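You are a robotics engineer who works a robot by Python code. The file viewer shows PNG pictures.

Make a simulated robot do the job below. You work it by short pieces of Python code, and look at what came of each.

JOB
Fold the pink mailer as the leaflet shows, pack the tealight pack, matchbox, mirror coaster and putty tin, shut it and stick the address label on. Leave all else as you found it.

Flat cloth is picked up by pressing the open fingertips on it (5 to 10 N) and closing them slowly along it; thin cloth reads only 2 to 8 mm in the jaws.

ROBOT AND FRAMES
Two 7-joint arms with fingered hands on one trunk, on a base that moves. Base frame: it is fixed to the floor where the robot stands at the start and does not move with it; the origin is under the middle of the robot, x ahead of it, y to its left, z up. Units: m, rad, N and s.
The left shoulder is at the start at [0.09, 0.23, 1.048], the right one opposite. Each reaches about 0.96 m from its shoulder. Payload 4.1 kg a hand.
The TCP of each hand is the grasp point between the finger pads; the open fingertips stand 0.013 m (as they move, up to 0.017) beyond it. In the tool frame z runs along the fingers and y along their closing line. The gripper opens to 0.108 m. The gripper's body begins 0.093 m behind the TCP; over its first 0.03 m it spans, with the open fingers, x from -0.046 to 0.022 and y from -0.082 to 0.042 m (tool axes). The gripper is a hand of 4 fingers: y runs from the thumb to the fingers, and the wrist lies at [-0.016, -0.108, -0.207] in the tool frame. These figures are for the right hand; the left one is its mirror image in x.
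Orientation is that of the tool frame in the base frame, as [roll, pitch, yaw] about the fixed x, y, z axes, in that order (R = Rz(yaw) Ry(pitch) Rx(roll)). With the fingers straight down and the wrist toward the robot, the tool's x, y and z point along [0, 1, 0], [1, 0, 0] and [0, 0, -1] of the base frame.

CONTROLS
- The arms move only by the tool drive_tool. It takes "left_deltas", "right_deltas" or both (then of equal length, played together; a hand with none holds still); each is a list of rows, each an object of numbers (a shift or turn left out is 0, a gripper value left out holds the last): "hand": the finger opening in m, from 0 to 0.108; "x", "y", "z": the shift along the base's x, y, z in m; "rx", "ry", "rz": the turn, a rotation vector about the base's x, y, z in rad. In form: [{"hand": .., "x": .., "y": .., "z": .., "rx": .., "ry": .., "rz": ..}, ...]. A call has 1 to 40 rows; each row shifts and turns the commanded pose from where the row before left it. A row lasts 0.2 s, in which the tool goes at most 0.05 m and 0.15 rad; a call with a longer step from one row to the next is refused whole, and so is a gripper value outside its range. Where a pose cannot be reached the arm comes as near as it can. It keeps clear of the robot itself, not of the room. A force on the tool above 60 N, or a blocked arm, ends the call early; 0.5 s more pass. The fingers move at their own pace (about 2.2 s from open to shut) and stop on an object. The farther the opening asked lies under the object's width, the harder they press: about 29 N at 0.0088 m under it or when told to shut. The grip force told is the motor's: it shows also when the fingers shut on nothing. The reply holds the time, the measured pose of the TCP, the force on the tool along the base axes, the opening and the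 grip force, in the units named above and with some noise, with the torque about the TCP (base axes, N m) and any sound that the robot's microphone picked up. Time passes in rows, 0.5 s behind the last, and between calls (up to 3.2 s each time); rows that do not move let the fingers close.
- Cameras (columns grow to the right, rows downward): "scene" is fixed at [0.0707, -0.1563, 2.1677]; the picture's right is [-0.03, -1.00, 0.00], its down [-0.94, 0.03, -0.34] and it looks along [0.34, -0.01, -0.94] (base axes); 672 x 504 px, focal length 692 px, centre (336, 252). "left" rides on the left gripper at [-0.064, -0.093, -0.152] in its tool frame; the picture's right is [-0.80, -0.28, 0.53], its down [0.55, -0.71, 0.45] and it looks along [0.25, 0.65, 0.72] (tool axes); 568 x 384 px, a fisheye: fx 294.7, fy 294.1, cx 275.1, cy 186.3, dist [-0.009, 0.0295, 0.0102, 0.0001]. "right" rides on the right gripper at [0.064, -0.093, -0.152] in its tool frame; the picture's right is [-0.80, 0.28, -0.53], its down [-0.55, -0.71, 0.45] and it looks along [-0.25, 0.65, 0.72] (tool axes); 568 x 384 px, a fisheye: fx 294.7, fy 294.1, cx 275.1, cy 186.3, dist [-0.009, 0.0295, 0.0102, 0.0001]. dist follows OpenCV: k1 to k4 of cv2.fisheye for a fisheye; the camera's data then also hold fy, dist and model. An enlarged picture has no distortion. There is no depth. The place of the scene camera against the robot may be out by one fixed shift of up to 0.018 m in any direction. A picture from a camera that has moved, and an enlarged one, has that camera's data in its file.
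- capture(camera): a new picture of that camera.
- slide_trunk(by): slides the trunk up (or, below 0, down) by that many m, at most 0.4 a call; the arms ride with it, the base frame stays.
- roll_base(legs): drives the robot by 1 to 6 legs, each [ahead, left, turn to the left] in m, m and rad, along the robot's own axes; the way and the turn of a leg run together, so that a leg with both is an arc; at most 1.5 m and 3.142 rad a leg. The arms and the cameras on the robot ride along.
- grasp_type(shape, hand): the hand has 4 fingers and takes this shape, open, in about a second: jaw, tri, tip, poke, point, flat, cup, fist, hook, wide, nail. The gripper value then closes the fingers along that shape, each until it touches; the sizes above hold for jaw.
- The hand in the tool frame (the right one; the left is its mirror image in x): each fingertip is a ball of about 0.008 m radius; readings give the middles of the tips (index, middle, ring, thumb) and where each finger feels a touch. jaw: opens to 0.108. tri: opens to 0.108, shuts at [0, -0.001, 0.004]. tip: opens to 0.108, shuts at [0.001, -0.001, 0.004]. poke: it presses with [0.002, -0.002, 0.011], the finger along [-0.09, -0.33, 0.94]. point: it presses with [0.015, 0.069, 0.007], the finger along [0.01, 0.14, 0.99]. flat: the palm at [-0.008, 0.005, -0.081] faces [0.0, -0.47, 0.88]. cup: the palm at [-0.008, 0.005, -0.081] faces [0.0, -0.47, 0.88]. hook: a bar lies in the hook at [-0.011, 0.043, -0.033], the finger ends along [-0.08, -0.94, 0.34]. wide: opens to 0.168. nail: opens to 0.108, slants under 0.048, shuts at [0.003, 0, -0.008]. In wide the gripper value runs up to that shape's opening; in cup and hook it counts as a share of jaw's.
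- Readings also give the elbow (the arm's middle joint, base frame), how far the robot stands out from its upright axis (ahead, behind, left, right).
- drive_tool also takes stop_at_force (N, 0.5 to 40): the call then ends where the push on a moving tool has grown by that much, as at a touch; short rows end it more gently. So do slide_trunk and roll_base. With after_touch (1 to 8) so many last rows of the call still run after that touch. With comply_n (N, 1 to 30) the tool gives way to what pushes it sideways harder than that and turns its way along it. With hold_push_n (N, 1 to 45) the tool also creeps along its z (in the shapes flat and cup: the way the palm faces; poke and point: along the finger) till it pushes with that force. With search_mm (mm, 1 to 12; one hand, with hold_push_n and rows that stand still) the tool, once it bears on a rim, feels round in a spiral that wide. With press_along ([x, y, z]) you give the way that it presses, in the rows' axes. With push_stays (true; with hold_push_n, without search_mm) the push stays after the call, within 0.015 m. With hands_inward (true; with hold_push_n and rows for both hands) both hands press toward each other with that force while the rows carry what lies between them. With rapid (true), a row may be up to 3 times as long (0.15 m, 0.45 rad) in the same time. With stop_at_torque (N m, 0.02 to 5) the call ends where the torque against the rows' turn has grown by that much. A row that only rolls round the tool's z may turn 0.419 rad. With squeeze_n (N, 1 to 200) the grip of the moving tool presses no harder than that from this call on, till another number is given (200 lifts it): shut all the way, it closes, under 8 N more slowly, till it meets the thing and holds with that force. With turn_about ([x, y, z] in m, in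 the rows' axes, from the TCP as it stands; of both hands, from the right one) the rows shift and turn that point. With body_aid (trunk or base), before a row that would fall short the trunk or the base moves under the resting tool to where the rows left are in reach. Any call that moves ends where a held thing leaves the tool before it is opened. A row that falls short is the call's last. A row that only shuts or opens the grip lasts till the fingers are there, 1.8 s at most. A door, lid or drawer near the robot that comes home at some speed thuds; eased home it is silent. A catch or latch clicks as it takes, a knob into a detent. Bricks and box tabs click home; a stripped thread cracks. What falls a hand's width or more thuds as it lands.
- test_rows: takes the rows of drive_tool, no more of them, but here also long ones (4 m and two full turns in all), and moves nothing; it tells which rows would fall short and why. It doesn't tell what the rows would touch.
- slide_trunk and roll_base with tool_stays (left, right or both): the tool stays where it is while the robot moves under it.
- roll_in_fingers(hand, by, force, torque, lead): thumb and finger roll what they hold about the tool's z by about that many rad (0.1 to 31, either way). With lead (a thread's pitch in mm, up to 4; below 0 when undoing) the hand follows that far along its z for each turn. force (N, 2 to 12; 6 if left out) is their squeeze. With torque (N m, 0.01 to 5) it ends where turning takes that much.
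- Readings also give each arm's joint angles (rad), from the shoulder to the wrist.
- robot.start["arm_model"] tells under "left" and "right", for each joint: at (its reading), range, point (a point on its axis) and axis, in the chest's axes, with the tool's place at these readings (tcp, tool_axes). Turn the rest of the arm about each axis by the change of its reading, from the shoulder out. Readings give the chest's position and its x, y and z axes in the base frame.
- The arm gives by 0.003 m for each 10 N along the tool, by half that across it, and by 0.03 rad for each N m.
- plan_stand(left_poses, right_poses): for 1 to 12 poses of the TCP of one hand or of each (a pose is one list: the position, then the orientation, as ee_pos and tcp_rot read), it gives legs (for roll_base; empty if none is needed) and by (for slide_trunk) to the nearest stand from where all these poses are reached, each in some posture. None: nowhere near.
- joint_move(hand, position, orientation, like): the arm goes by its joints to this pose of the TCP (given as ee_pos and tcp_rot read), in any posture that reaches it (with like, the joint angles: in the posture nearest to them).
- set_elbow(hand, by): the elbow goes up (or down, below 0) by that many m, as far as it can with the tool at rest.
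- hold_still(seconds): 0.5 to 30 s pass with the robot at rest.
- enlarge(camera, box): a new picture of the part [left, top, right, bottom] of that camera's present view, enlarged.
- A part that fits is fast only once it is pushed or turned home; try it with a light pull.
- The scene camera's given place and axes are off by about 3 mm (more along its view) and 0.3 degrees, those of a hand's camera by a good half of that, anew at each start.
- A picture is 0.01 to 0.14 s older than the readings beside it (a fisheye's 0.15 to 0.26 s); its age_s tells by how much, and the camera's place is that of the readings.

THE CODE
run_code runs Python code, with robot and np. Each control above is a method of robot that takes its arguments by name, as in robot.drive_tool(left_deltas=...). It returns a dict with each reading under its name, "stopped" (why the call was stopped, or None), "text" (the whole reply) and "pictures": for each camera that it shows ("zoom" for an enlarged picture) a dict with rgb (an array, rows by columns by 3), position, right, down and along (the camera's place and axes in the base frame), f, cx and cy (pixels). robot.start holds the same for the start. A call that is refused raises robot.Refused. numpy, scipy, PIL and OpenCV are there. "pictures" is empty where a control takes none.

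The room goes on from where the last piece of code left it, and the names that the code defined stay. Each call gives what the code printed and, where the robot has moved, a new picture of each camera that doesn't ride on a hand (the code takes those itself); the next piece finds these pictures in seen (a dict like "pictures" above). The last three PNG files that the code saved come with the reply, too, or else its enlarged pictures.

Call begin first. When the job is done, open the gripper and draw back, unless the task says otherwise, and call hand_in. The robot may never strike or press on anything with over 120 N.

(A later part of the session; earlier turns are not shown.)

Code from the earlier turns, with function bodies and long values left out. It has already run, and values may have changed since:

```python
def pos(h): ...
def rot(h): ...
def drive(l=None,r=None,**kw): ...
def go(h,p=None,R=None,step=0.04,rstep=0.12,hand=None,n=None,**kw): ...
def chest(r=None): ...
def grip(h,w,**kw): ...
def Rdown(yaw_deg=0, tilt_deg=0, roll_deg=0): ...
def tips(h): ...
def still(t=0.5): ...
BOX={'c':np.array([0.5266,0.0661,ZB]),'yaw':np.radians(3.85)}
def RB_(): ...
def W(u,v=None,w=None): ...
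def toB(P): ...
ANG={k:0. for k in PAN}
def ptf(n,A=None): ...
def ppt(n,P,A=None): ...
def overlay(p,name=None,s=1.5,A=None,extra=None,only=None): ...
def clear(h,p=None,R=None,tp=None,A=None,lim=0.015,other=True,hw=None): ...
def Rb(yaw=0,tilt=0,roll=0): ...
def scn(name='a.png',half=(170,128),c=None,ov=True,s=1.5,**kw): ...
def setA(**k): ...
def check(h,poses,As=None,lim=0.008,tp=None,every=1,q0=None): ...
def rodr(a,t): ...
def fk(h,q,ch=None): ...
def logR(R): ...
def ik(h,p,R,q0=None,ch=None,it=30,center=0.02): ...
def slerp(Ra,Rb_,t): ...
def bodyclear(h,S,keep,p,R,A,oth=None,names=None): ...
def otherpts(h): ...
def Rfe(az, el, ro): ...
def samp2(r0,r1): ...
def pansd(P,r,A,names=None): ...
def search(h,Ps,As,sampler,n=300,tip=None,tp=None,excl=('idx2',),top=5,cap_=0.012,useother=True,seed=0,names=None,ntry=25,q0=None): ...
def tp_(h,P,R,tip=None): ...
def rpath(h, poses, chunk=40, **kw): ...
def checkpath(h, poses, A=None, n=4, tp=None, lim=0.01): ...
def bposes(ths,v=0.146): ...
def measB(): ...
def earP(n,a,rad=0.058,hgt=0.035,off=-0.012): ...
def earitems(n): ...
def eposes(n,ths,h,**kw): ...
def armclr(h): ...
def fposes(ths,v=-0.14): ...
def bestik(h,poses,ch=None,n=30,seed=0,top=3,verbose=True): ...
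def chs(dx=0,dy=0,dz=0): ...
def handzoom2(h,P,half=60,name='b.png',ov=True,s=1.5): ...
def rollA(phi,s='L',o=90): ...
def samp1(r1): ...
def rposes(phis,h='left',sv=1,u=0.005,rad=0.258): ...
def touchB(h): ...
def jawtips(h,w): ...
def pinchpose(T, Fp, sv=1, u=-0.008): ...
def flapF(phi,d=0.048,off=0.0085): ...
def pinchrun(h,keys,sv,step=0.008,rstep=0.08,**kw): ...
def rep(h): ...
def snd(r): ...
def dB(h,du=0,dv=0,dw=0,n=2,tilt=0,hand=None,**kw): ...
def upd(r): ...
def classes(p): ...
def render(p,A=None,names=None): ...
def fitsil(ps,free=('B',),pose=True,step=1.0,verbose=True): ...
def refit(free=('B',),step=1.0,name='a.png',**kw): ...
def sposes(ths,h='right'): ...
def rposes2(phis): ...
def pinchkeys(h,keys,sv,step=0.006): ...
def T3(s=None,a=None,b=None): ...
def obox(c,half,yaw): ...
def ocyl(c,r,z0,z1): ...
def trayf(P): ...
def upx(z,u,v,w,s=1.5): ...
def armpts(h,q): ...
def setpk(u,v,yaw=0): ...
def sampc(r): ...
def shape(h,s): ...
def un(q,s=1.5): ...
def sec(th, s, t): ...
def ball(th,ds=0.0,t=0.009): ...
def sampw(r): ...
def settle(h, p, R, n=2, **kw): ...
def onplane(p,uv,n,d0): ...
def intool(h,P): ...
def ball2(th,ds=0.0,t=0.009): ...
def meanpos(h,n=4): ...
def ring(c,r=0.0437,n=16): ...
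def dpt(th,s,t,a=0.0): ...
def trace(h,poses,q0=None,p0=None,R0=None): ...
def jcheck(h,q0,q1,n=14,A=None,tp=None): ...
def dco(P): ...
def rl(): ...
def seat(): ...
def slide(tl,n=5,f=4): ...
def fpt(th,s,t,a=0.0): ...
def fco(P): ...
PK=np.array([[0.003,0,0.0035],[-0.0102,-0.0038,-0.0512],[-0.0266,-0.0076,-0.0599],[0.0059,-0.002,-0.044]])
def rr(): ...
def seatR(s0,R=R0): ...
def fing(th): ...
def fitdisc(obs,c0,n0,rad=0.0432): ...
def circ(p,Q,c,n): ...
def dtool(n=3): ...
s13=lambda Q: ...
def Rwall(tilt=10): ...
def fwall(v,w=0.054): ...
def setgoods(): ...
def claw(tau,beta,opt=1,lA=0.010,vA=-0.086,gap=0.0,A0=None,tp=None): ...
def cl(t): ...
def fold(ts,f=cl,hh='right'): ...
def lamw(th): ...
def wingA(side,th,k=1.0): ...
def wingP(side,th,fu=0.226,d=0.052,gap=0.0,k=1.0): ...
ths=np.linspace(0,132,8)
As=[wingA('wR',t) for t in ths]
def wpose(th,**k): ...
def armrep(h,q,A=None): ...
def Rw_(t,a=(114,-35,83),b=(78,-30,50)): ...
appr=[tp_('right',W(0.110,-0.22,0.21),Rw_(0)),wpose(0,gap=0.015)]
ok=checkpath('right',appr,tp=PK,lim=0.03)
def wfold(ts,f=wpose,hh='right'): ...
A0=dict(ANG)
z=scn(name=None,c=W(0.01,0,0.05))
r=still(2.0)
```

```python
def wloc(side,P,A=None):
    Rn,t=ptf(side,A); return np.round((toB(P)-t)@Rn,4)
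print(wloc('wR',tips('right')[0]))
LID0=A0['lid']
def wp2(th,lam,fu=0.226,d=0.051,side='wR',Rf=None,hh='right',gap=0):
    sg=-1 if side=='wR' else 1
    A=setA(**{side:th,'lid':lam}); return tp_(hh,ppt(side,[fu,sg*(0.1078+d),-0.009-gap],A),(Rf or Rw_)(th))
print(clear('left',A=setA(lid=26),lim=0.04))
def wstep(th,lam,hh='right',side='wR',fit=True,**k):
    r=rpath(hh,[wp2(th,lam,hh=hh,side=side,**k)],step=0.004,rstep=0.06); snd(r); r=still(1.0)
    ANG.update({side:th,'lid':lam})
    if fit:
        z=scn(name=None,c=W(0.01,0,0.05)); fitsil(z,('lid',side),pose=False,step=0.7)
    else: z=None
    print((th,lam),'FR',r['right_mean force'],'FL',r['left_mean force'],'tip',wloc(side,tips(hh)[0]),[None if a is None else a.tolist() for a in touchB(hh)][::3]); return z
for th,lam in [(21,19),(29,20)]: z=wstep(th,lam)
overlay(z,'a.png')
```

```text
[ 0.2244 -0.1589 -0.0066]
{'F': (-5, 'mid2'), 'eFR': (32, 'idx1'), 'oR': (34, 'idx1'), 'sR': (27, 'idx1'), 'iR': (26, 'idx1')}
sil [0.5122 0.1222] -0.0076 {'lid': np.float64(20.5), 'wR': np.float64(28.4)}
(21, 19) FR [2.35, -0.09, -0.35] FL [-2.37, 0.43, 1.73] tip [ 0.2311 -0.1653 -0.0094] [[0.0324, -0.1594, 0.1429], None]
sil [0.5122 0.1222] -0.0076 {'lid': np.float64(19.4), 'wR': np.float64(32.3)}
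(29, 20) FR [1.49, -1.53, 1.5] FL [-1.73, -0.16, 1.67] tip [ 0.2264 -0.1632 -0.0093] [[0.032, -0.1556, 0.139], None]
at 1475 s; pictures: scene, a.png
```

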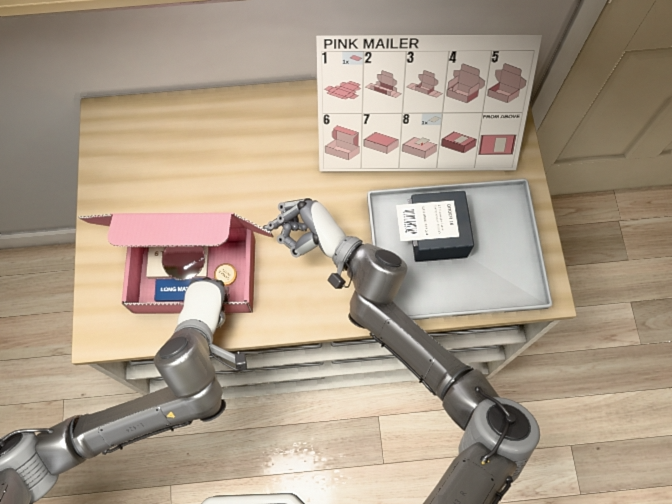

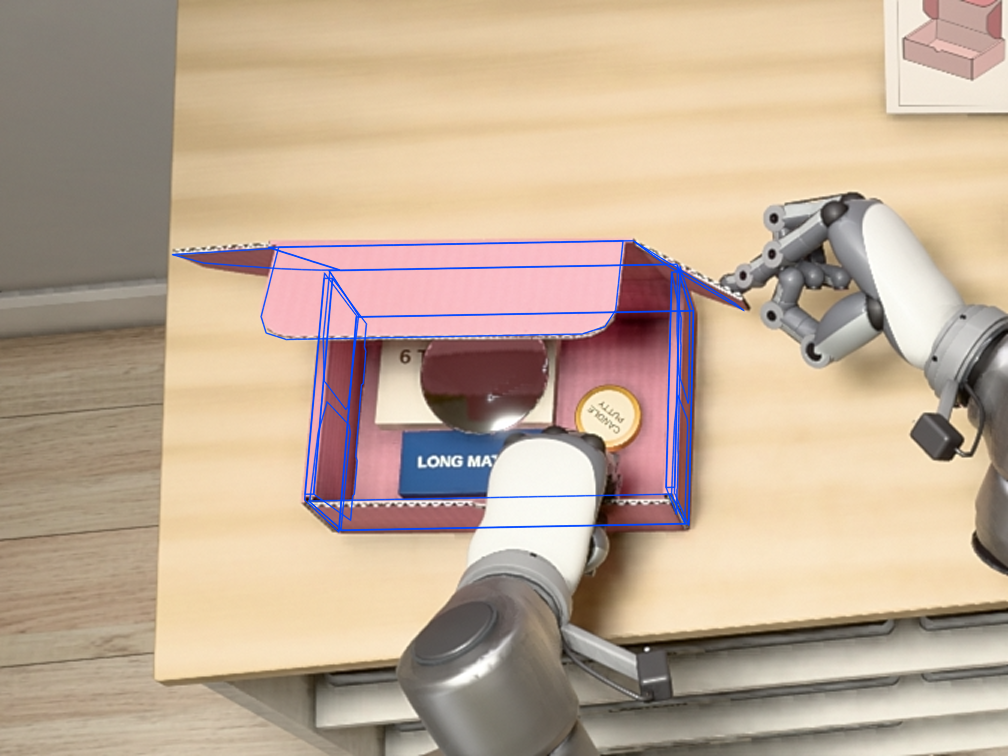

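```python
for th,lam in [(40,18),(52,15),(65,11),(78,7),(90,4)]: z=wstep(th,lam,d=0.052)
overlay(z,'a.png'); handzoom2('right',wingP('wR',90),half=150,name='b.png')
```

```text
sil [0.5122 0.1222] -0.0076 {'lid': np.float64(17.0), 'wR': np.float64(38.3)}
(40, 18) FR [1.07, -1.99, 0.3] FL [-1.02, 0.71, 1.97] tip [ 0.2237 -0.158  -0.0089] [[0.035, -0.1499, 0.1377], None]
sil [0.5122 0.1222] -0.0076 {'lid': np.float64(19.5), 'wR': np.float64(50.7)}
(52, 15) FR [2.58, -1.05, -0.69] FL [-2.5, 0.57, 1.97] tip [ 0.2275 -0.1586 -0.0092] [[0.023, -0.1425, 0.1377], None]
sil [0.5122 0.1222] -0.0076 {'lid': np.float64(15.1), 'wR': np.float64(67.4)}
(65, 11) FR [1.12, -1.68, -0.5] FL [0.12, 1.74, 1.52] tip [ 0.2277 -0.1526 -0.0133] [[0.0246, -0.131, 0.1404], None]
sil [0.5122 0.1222] -0.0076 {'lid': np.float64(14.8), 'wR': np.float64(80.6)}
(78, 7) FR [1.04, -1.59, -1.07] FL [-0.02, 1.63, 1.79] tip [ 0.2322 -0.1474 -0.0141] [[0.0257, -0.1227, 0.1454], None]
sil [0.5122 0.1222] -0.0076 {'lid': np.float64(16.2), 'wR': np.float64(83.4)}
(90, 4) FR [0.35, -1.63, 0.13] FL [-0.33, 1.6, 1.09] tip [ 0.2346 -0.1454 -0.0042] [[0.0264, -0.1085, 0.1472], None]
at 1486 s; pictures: scene, a.png, b.png
```

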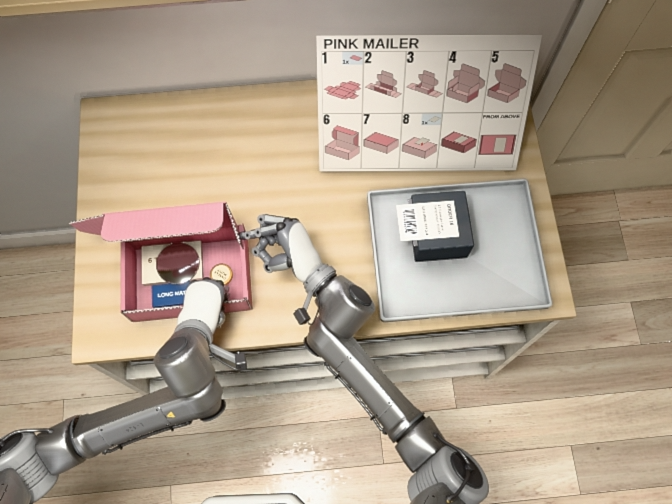

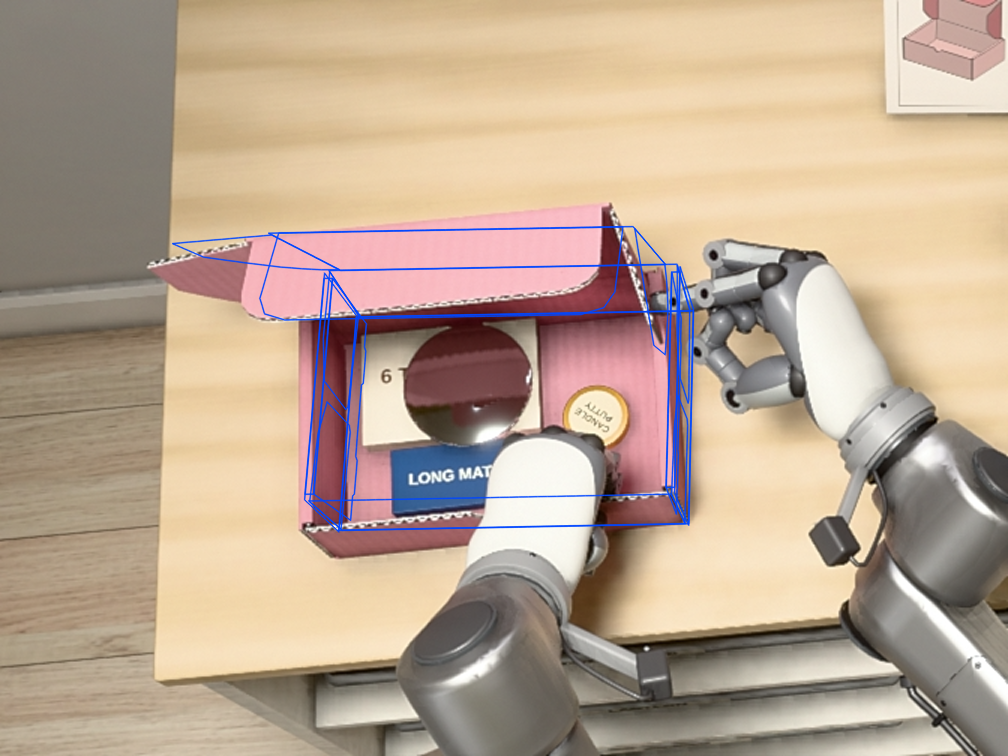

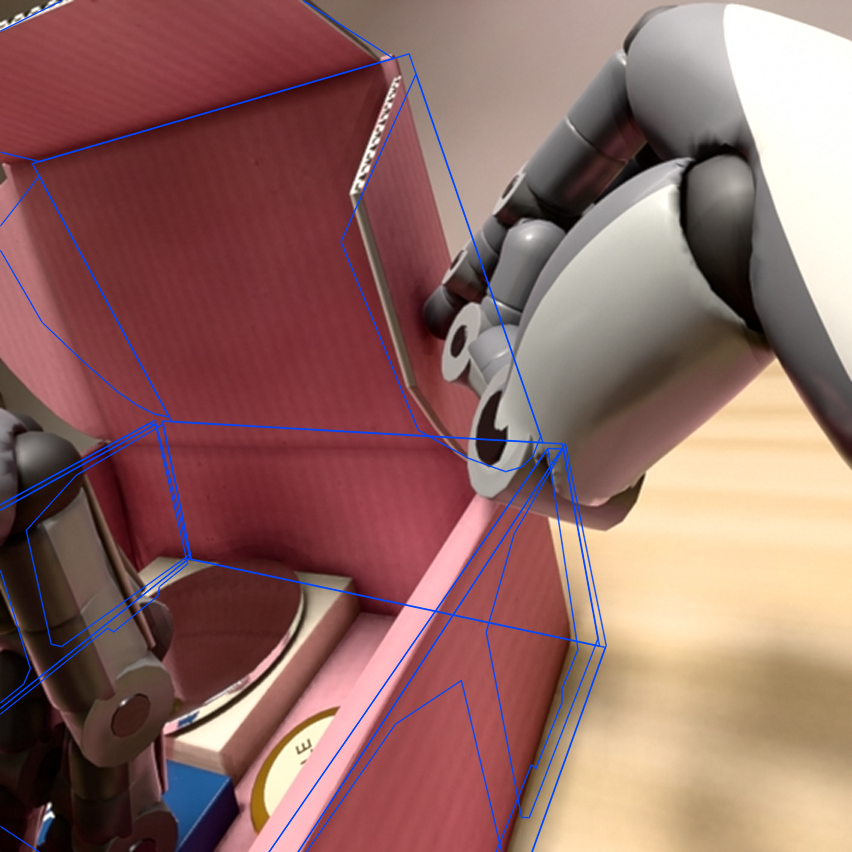

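```python
BOX['yaw']=0.085; BOX['c'][:2]=[0.506,0.129]; ANG.update(lid=11,wR=78)
z=scn(name=None,c=W(0.01,0,0.05)); fitsil(z,('lid','wR','T'),pose=True,step=0.7); overlay(z,'a.png'); setgoods()
print(wloc('wR',tips('right')[0]),toB(pos('left')),toB(tips('left')))
handzoom2('right',wingP('wR',90),half=150,name='b.png')
r=still(1.0); print(r['text'])
```

```text
sil [0.5049 0.1304] 0.0881 {'lid': np.float64(12.1), 'wR': np.float64(77.7), 'T': np.float64(54.5)}
[ 0.2326 -0.1578 -0.0087] [-0.0795 -0.0637  0.0581] [[-0.0738 -0.0741  0.0552]
 [-0.074  -0.0561  0.0563]
 [-0.0726 -0.0364  0.0585]
 [-0.0875 -0.0636  0.0545]]
time_s: 1486.9
left_ee_pos: [0.4312, 0.0598, 0.8808]
left_tcp_rot: [2.934, 0.0, 1.512]
left_contact_force: [-1.1, 1.1, 1.5]
left_mean force: [-0.17, 1.24, 1.47]
left_wrist_torque: [0.02, 0.05, -0.03]
left_grip_width: 0.0012
left_finger_force: 18.2
left_shape: jaw
left_fingertips: [[-0.0094, 0.0064, 0.0043], [0.0099, 0.0038, 0.0025], [0.028, 0.0029, 0.0002], [-0.001, -0.0085, 0.0019]]
left_touch: [[-0.0094, 0.0011, 0.0035], [0.0089, -0.0018, 0.0013], [0.0273, -0.0031, -0.0025], [0.0003, -0.0031, 0.003]]
left_joint angles: [0.586, 0.284, -1.038, 1.836, -0.136, -1.484, 1.176]
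left_elbow: [0.1335, 0.3706, 0.9667]
right_ee_pos: [0.536, 0.0018, 0.9681]
right_tcp_rot: [2.156, -0.8, 2.351]
right_contact_force: [0.5, -1.8, -0.4]
right_mean force: [0.36, -1.7, 0.53]
right_wrist_torque: [0.01, 0.01, 0.0]
right_grip_width: 0.0
right_finger_force: 0.0
right_shape: poke
right_fingertips: [[0.0023, 0.0013, 0.0033], [-0.0091, -0.003, -0.051], [-0.027, -0.0076, -0.0585], [0.0057, -0.0048, -0.044]]
right_touch: [[0.0046, 0.0019, 0.0098], -, -, -]
right_joint angles: [0.421, 0.545, -0.682, 1.541, 0.03, 0.096, 1.456]
right_elbow: [0.0862, -0.3364, 0.9723]
trunk travel left (down, up): [-0.773, 0.167]
robot x, y, heading: [-0.1789, 0.0733, 0.008]
stands out: [0.747, 0.289, 0.363, 0.494]
chest position: [-0.1668, 0.072, 1.2664]
chest axes: [[1.0, 0.0075, -0.0035], [-0.0075, 1.0, 0.0009], [0.0036, -0.0008, 1.0]]
at 1487 s; pictures: scene, a.png, b.png
```

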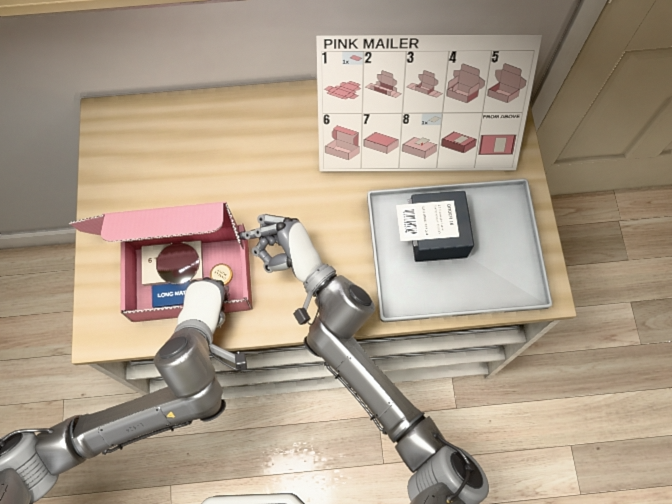

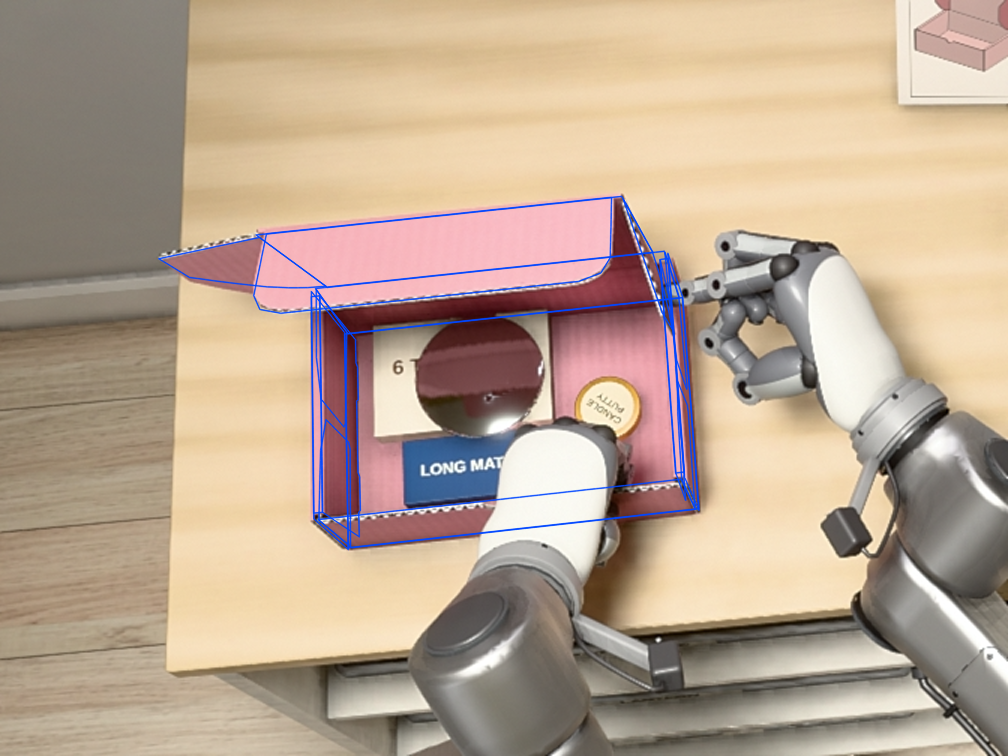

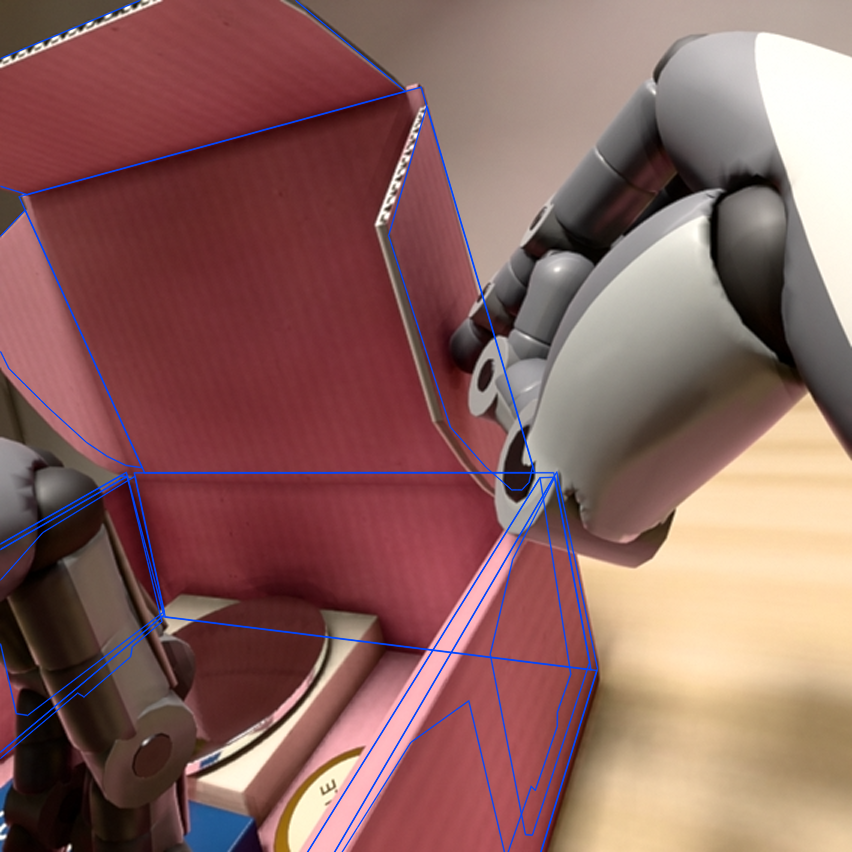

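```python
def wstep(th,lam,hh='right',side='wR',fit=True,**k):
    r=rpath(hh,[wp2(th,lam,hh=hh,side=side,**k)],step=0.004,rstep=0.06); snd(r); r=still(0.6)
    ANG.update({side:th-2,'lid':lam}); z=None
    if fit:
        z=scn(name=None,c=W(0.01,0,0.05)); fitsil(z,('lid',side),pose=True,step=0.5); setgoods()
    print((th,lam),'FR',r['right_mean force'],'FL',r['left_mean force'],'tip',wloc(side,tips(hh)[0])); return z
for th,lam in [(90,9),(102,6),(114,3)]: z=wstep(th,lam,d=0.053,fu=0.231)
overlay(z,'a.png'); handzoom2('right',wingP('wR',100),half=150,name='b.png'); print(clear('right',tp=PK,lim=0.03))
```

```text
sil [0.5038 0.1309] 0.0948 {'lid': np.float64(11.4), 'wR': np.float64(89.0)}
(90, 9) FR [0.27, -1.77, 0.13] FL [0.82, 1.82, 1.12] tip [ 0.2339 -0.1553 -0.008 ]
sil [0.5023 0.1313] 0.1012 {'lid': np.float64(9.2), 'wR': np.float64(101.0)}
(102, 6) FR [0.37, -1.88, 0.23] FL [0.92, 1.77, 1.02] tip [ 0.2329 -0.1576 -0.0092]
sil [0.5007 0.1312] 0.1038 {'lid': np.float64(7.6), 'wR': np.float64(111.7)}
(114, 3) FR [0.19, -1.26, 0.17] FL [0.69, 1.2, 1.11] tip [ 0.2333 -0.1627 -0.0083]
{'wR': (-7, 'idx2')}
at 1492 s; pictures: scene, a.png, b.png
```

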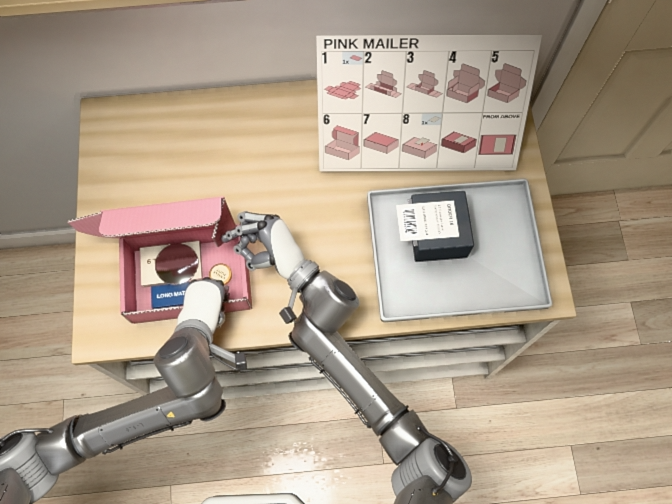

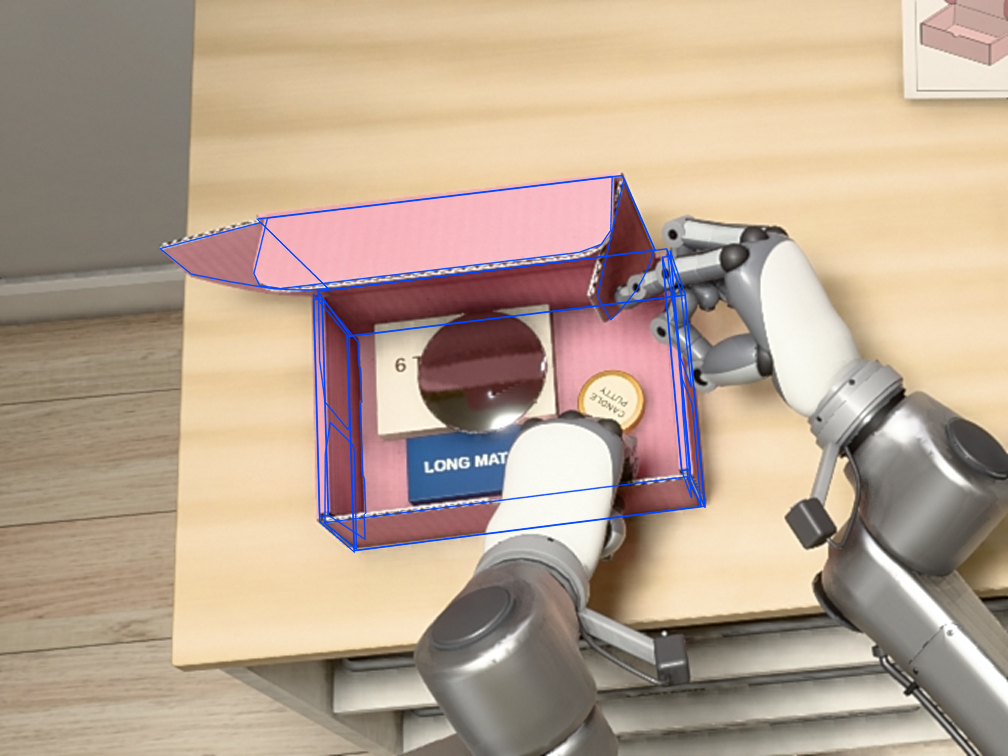

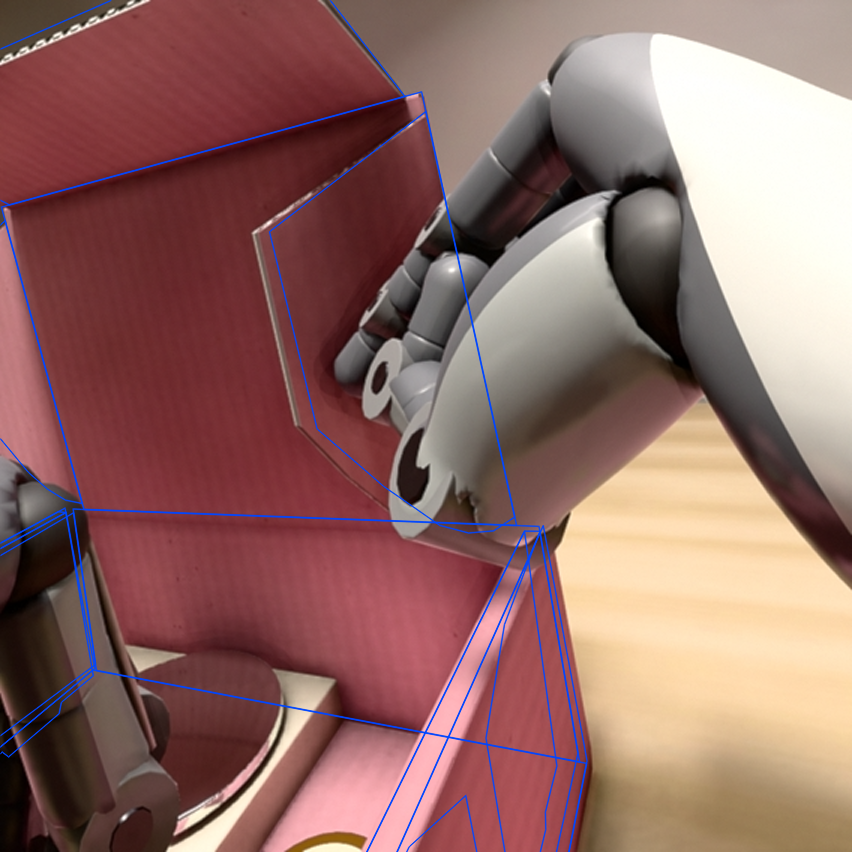

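```python
r=rpath('right',[wp2(t,8,d=0.053,fu=0.231) for t in (100,88,75,60)],step=0.008); snd(r); r=still(1.5)
ANG.update(wR=80,lid=8)
z=scn(name=None,c=W(0.01,0,0.05)); fitsil(z,('lid','wR','T'),pose=True,step=0.8); setgoods(); overlay(z,'a.png')
print(r['right_mean force'],wloc('wR',tips('right')[0])); handzoom2('right',wingP('wR',90),half=150,name='b.png')
```

```text
sil [0.5028 0.1322] 0.1052 {'lid': np.float64(8.5), 'wR': np.float64(78.1), 'T': np.float64(57.4)}
[-0.08, 0.13, -0.04] [ 0.231  -0.1599 -0.0245]
at 1496 s; pictures: scene, a.png, b.png
```

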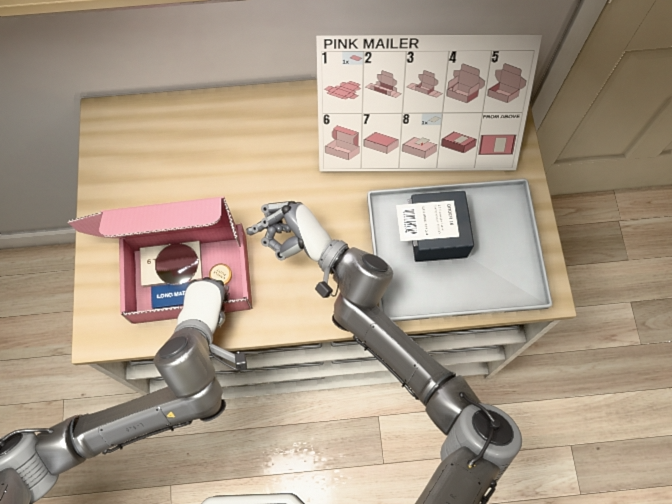

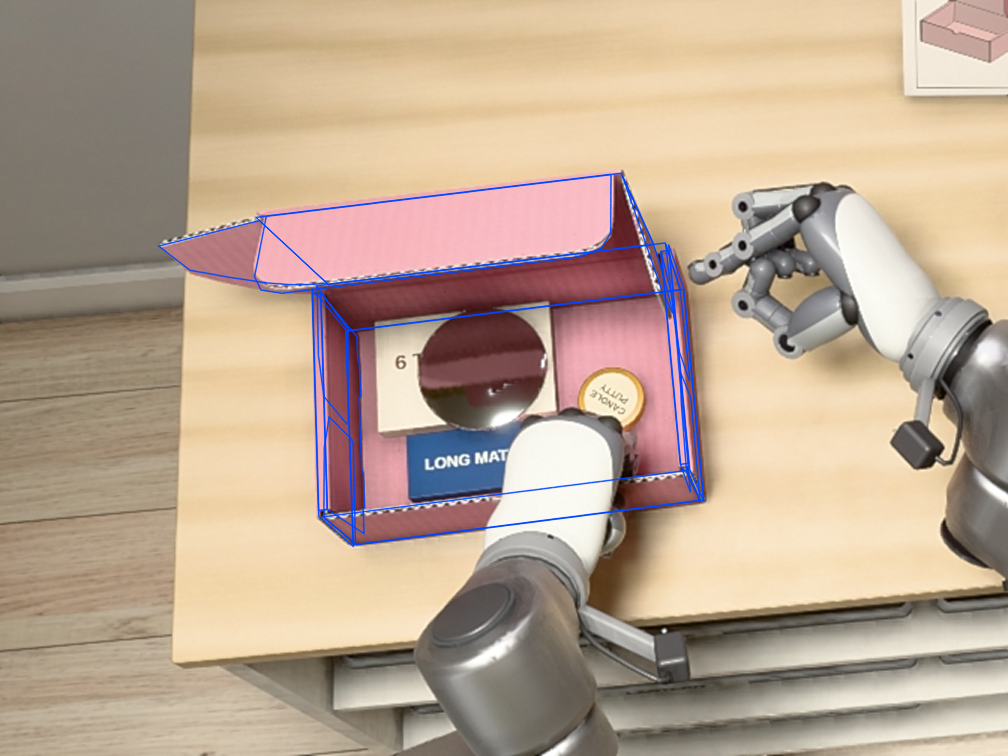

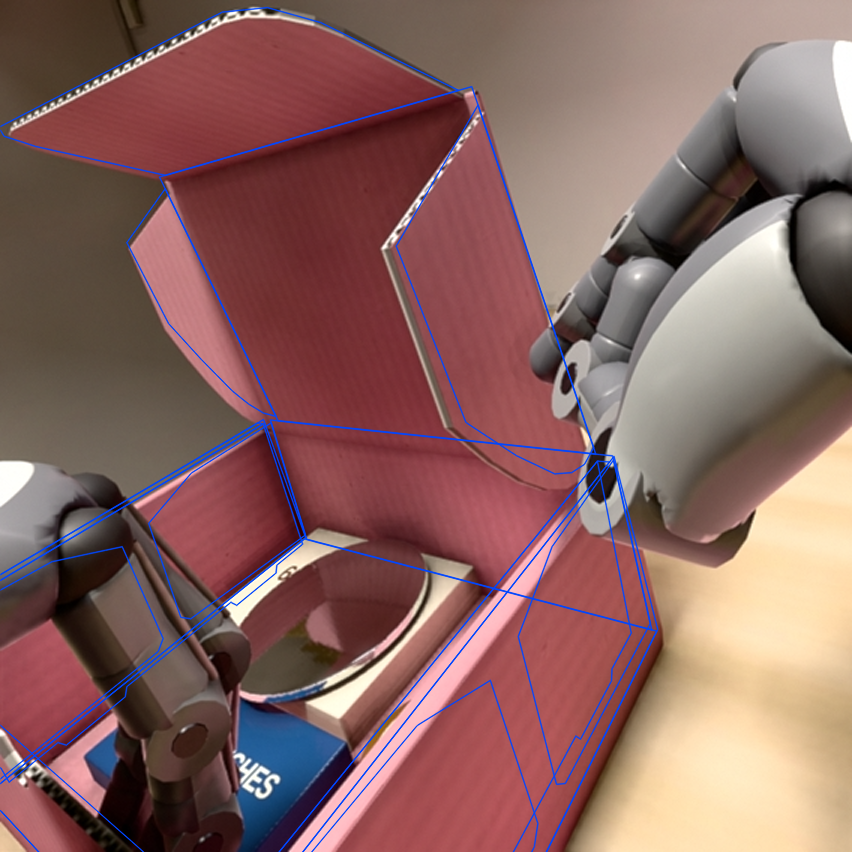

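```python
ANG['wR']=79.5
r=drive(l=[{'z':0.0008}]); r=grip('left',0.033); r=still(0.6); print(r['left_mean force'],touchB('left'))
pL,RL=pos('left'),rot('left')
posesL=[(pL+[0,0,0.045],RL),(pL+[-0.05,0.02,0.07],RL),(np.array([0.33,0.30,1.0]),Rdown(-25,20,0))]
posesR=[tp_('right',W(0.0,-0.20,0.17),rot('right')),(np.array([0.40,-0.14,1.02]),Rdown(30,20,0))]
ok1=checkpath('left',posesL,tp=jawtips('left',0.033),lim=0.02)
ok2=checkpath('right',posesR,tp=PK,lim=0.03)
trace('right',posesR)
if ok1 and ok2:
    r=rpath('left',posesL[:1],step=0.015); snd(r); r=rpath('left',posesL[1:]); snd(r)
    r=rpath('right',posesR); snd(r)
    z=refit(('lid','wR','T'),step=0.5); setgoods()
```

```text
[0.36, 0.08, -0.07] []
path left {'F': (14, 'th2', 0)} margin 0.03 arm 0.163 IK fails at [2]
path right {} margin 0.20 arm 0.085  
[ 0.524 -0.071  0.991] [ 0.6   0.9  -0.96  1.54  0.26  0.33  1.62] err 0.000 mg 0.98
[ 0.4  -0.14  1.02] [ 0.83  1.41 -1.3   2.31  0.13 -0.6   1.36] err 0.000 mg 0.20
at 1499 s; pictures: scene
```

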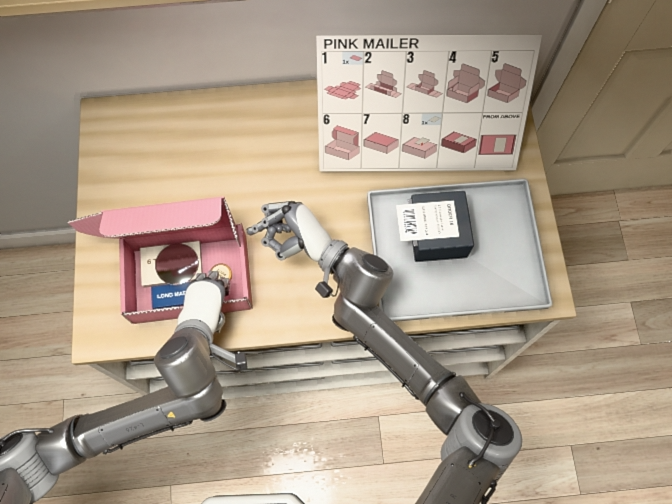

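```python
for last in [(np.array([0.36,0.36,1.0]),Rdown(-45,30,0)),(np.array([0.40,0.38,1.0]),Rdown(-50,35,0))]:
    posesL=[(pL+[0,0,0.045],RL),(pL+[-0.035,0.03,0.07],Rdown(-10,20,0)),last]
    ok1=checkpath('left',posesL,tp=jawtips('left',0.033),lim=0.03); trace('left',posesL)
```

```text
path left {'F': (14, 'th2', 0), 'sR': (26, 'idx2', 0), 'iR': (25, 'idx2', 0)} margin 0.17 arm 0.163  
[0.431 0.059 0.924] [ 0.63  0.27 -0.99  1.9  -0.09 -1.59  1.13] err 0.000 mg 0.42
[0.396 0.089 0.949] [ 0.53  0.39 -1.02  2.12 -0.2  -1.5   1.07] err 0.000 mg 0.40
[0.36 0.36 1.  ] [ 0.22  1.48 -0.77  2.17  0.2  -0.    0.95] err 0.000 mg 0.17
path left {'F': (14, 'th2', 0), 'sR': (26, 'idx2', 0), 'iR': (25, 'idx2', 0)} margin 0.23 arm 0.163  
[0.431 0.059 0.924] [ 0.63  0.27 -0.99  1.9  -0.09 -1.59  1.13] err 0.000 mg 0.42
[0.396 0.089 0.949] [ 0.53  0.39 -1.02  2.12 -0.2  -1.5   1.07] err 0.000 mg 0.40
[0.4  0.38 1.  ] [ 0.4   1.46 -0.94  1.97  0.29  0.26  0.87] err 0.000 mg 0.23
at 1499 s; pictures: none, as the robot has not moved
```

```python
r=rpath('left',posesL[:1],step=0.015); snd(r); r=rpath('left',posesL[1:]); snd(r)
r=rpath('right',posesR); snd(r)
print(clear('right',pos('right')+[0,0.1,0],rot('right'),tp=PK,lim=0.06))
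r=upd(robot.roll_base(legs=[[0,0.10,0]])); print(r['stopped'],r['robot x, y, heading'] if 'robot x, y, heading' in r else r['text'])
shape('right','jaw'); shape('left','poke')
z=refit(('lid','wR','T'),step=0.5); setgoods(); print(pos('left'),pos('right'),chest())
```

```text
{}
None [-0.1693, 0.1704, 0.007]
sil [0.5038 0.1313] 0.1152 {'lid': np.float64(8.9), 'wR': np.float64(80.4), 'T': np.float64(56.4)}
[0.4036 0.4766 0.9985] [ 0.3976 -0.0406  1.0191] (array([-0.1698,  0.1723,  1.2697]), array([[ 1.    , -0.006 ,  0.003 ],
       [ 0.006 ,  1.    ,  0.0004],
       [-0.003 , -0.0003,  1.    ]]))
at 1513 s; pictures: scene, a.png
```

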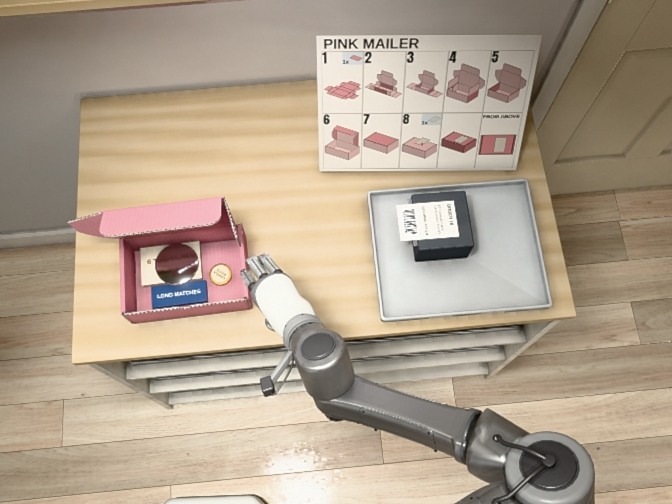

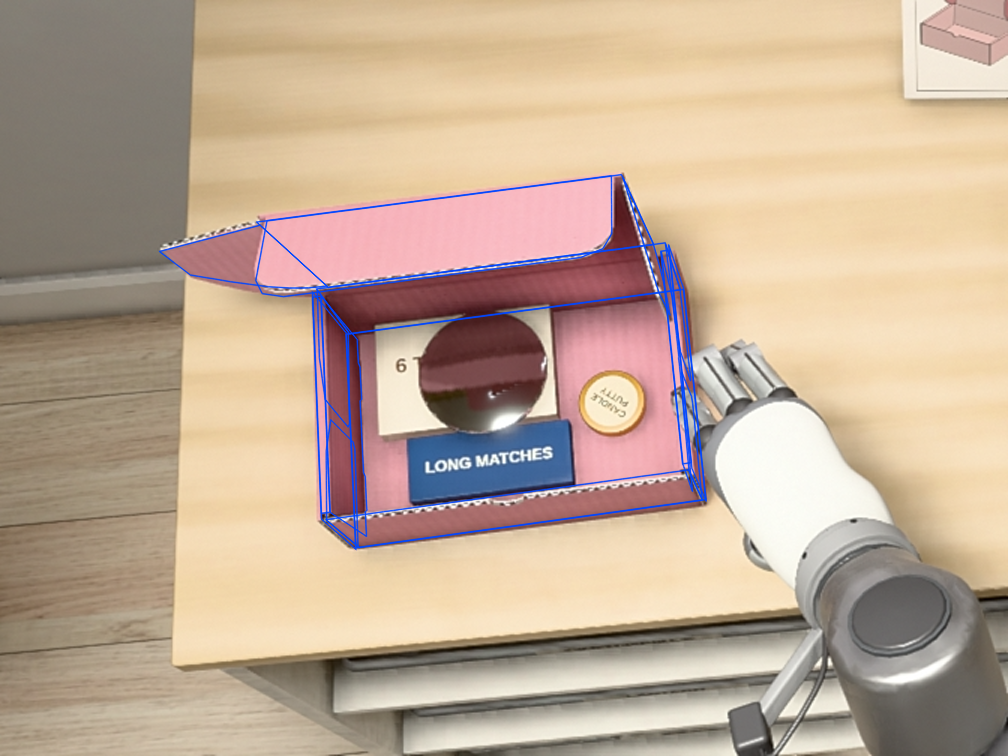

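```python
r=grip('right',0.033)
Rw=Rwall(12); pw=fwall(0.065,0.055)-Rw@[0,0,0.0035]+RB_()@[-0.002,0,0]
posesR=[(pw+[-0.03,-0.04,0.075],Rb(8,18,0)),(pw+[0,0,0.045],Rw),(pw,Rw)]
tpR=jawtips('right',0.033)
ok=checkpath('right',posesR,tp=tpR,lim=0.02); trace('right',posesR)
def RwL(t,a=(-114,-35,-83),b=(-78,-30,-50)):
    return slerp(Rfe(*a),Rfe(*b),np.clip(t/132,0,1))
def wl(th,lam,**k): return wp2(th,lam,side='wL',Rf=RwL,hh='left',**k)
apprL=[tp_('left',W(0.09,0.24,0.20),RwL(0)),wl(0,ANG['lid'],gap=0.012,d=0.053)]
print(checkpath('left',apprL,tp=PK,lim=0.03)); trace('left',apprL+[wl(30,22),wl(60,18),wl(95,12)])
if ok:
    r=rpath('right',posesR[:2]); snd(r); settle('right',*posesR[1]); handzoom2('right',fwall(0.065,0.07),half=120,name='b.png'); scn('a.png')
```

```text
path right {'F': (12, 'ring2', 2)} margin 0.18 arm 0.173  
[0.385 0.147 0.956] [ 0.83  0.69 -1.34  2.22 -0.02 -1.43  1.46] err 0.000 mg 0.18
[0.415 0.187 0.926] [ 0.86  0.5  -1.3   2.01  0.09 -1.54  1.48] err 0.000 mg 0.40
[0.415 0.187 0.881] [ 0.78  0.47 -1.31  1.92  0.01 -1.45  1.47] err 0.000 mg 0.51
path left {'wL': (11, 'idx2', 1)} margin 0.58 arm 0.158  
True
[0.565 0.384 1.022] [ 1.01  1.11 -1.46  1.53  0.76  0.33  1.59] err 0.000 mg 0.58
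[0.577 0.306 0.973] [ 0.91  0.91 -1.31  1.47  0.8   0.18  1.43] err 0.000 mg 0.99
[0.525 0.295 0.961] [ 0.52  0.79 -0.85  1.68  0.66 -0.05  1.18] err 0.000 mg 0.83
[0.51  0.278 0.957] [ 0.36  0.62 -0.66  1.72  0.49 -0.1   1.08] err 0.000 mg 0.79
[0.507 0.249 0.961] [ 0.27  0.41 -0.54  1.71  0.32 -0.08  0.97] err 0.000 mg 0.80
at 1519 s; pictures: scene, b.png, a.png
```

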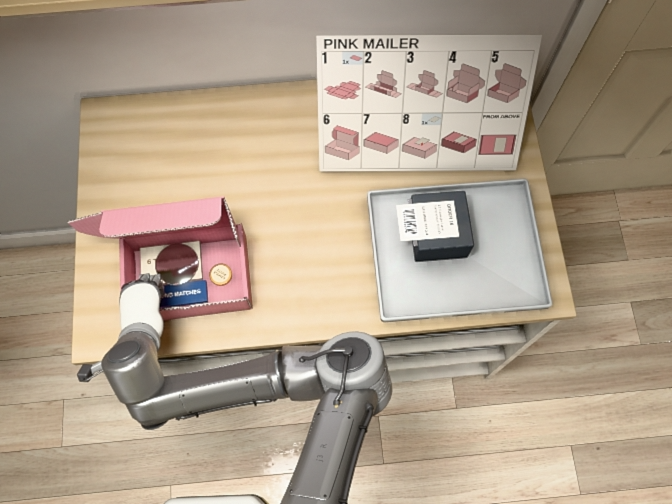

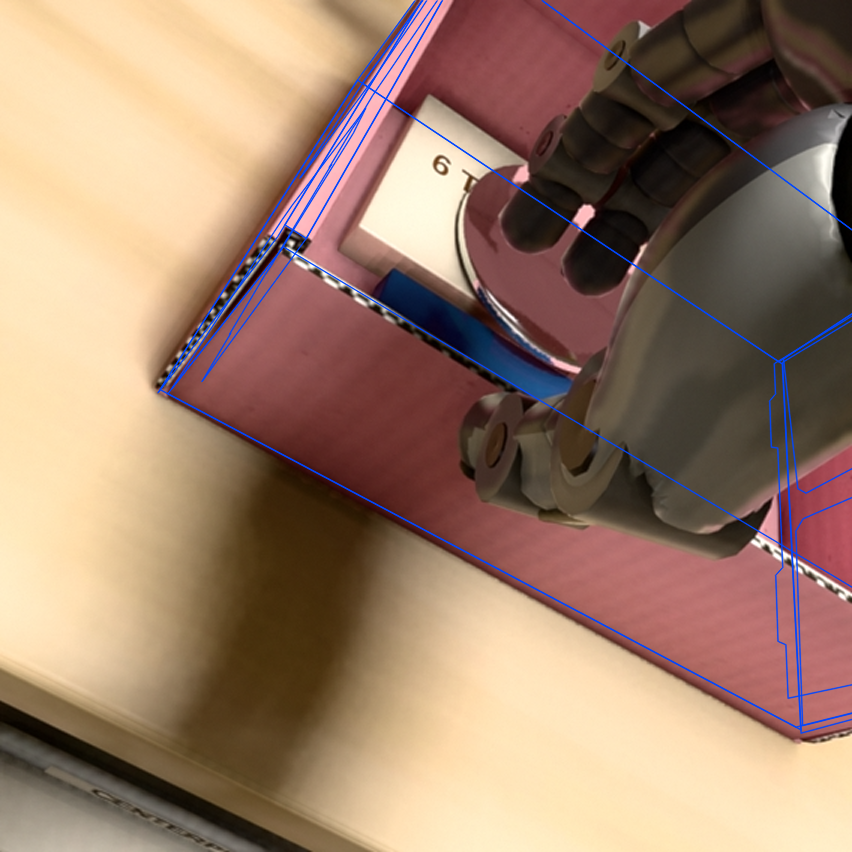

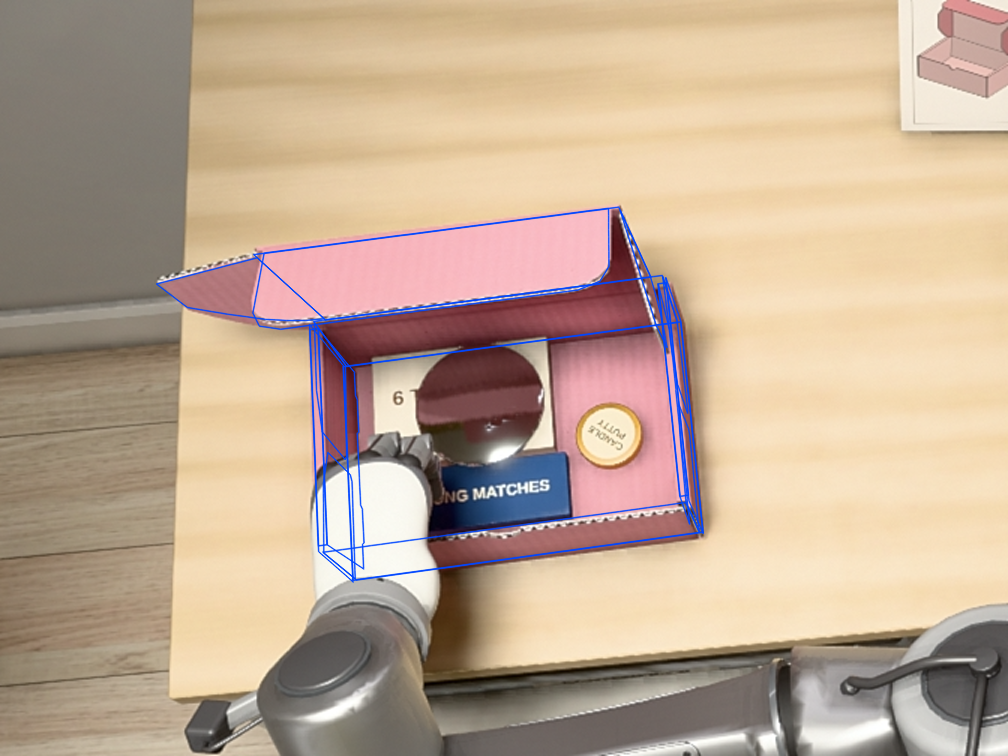

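```python
r=go('right',pw,Rw,step=0.006,stop_at_force=3); snd(r); settle('right',pw,Rw)
r=grip('right',0.0,squeeze_n=18); r=still(1.0); rep('right')
r=drive(r=[{'z':-0.0015}]); r=still(0.6); print(r['right_mean force'])
z=refit(('lid','wR','T'),step=0.4); setgoods()
apprL=[tp_('left',W(0.09,0.24,0.20),RwL(0)),wl(0,ANG['lid'],gap=0.012,d=0.053)]
if checkpath('left',apprL,tp=PK,lim=0.03):
    r=rpath('left',apprL,step=0.03,squeeze_n=200); snd(r); settle('left',*apprL[-1])
    scn('a.png'); handzoom2('left',wingP('wL',0),half=130,name='b.png'); r=still(0.6); print(r['left_mean force'],r['right_mean force'],r['right_finger_force'],wloc('wL',tips('left')[0]))
```

```text
w 0.0006 gf 18.1 F [0.23, 0.28, -0.01] idx [-0.0742  0.0718  0.055 ] th [-0.0881  0.0654  0.0551] touch [array([-0.0781,  0.072 ,  0.0553]), array([-0.0797,  0.0552,  0.0551]), array([-0.0801,  0.0376,  0.059 ]), array([-0.0821,  0.0658,  0.0538])]
[0.53, 0.16, 2.25]
sil [0.5027 0.1322] 0.1161 {'lid': np.float64(9.3), 'wR': np.float64(81.2), 'T': np.float64(56.7)}
path left {'wL': (11, 'idx2', 1)} margin 0.57 arm 0.158  
[0.12, -0.31, 0.0] [0.39, 1.4, 2.52] 18.3 [ 0.2263  0.1608 -0.0228]
at 1536 s; pictures: scene, a.png, b.png
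```

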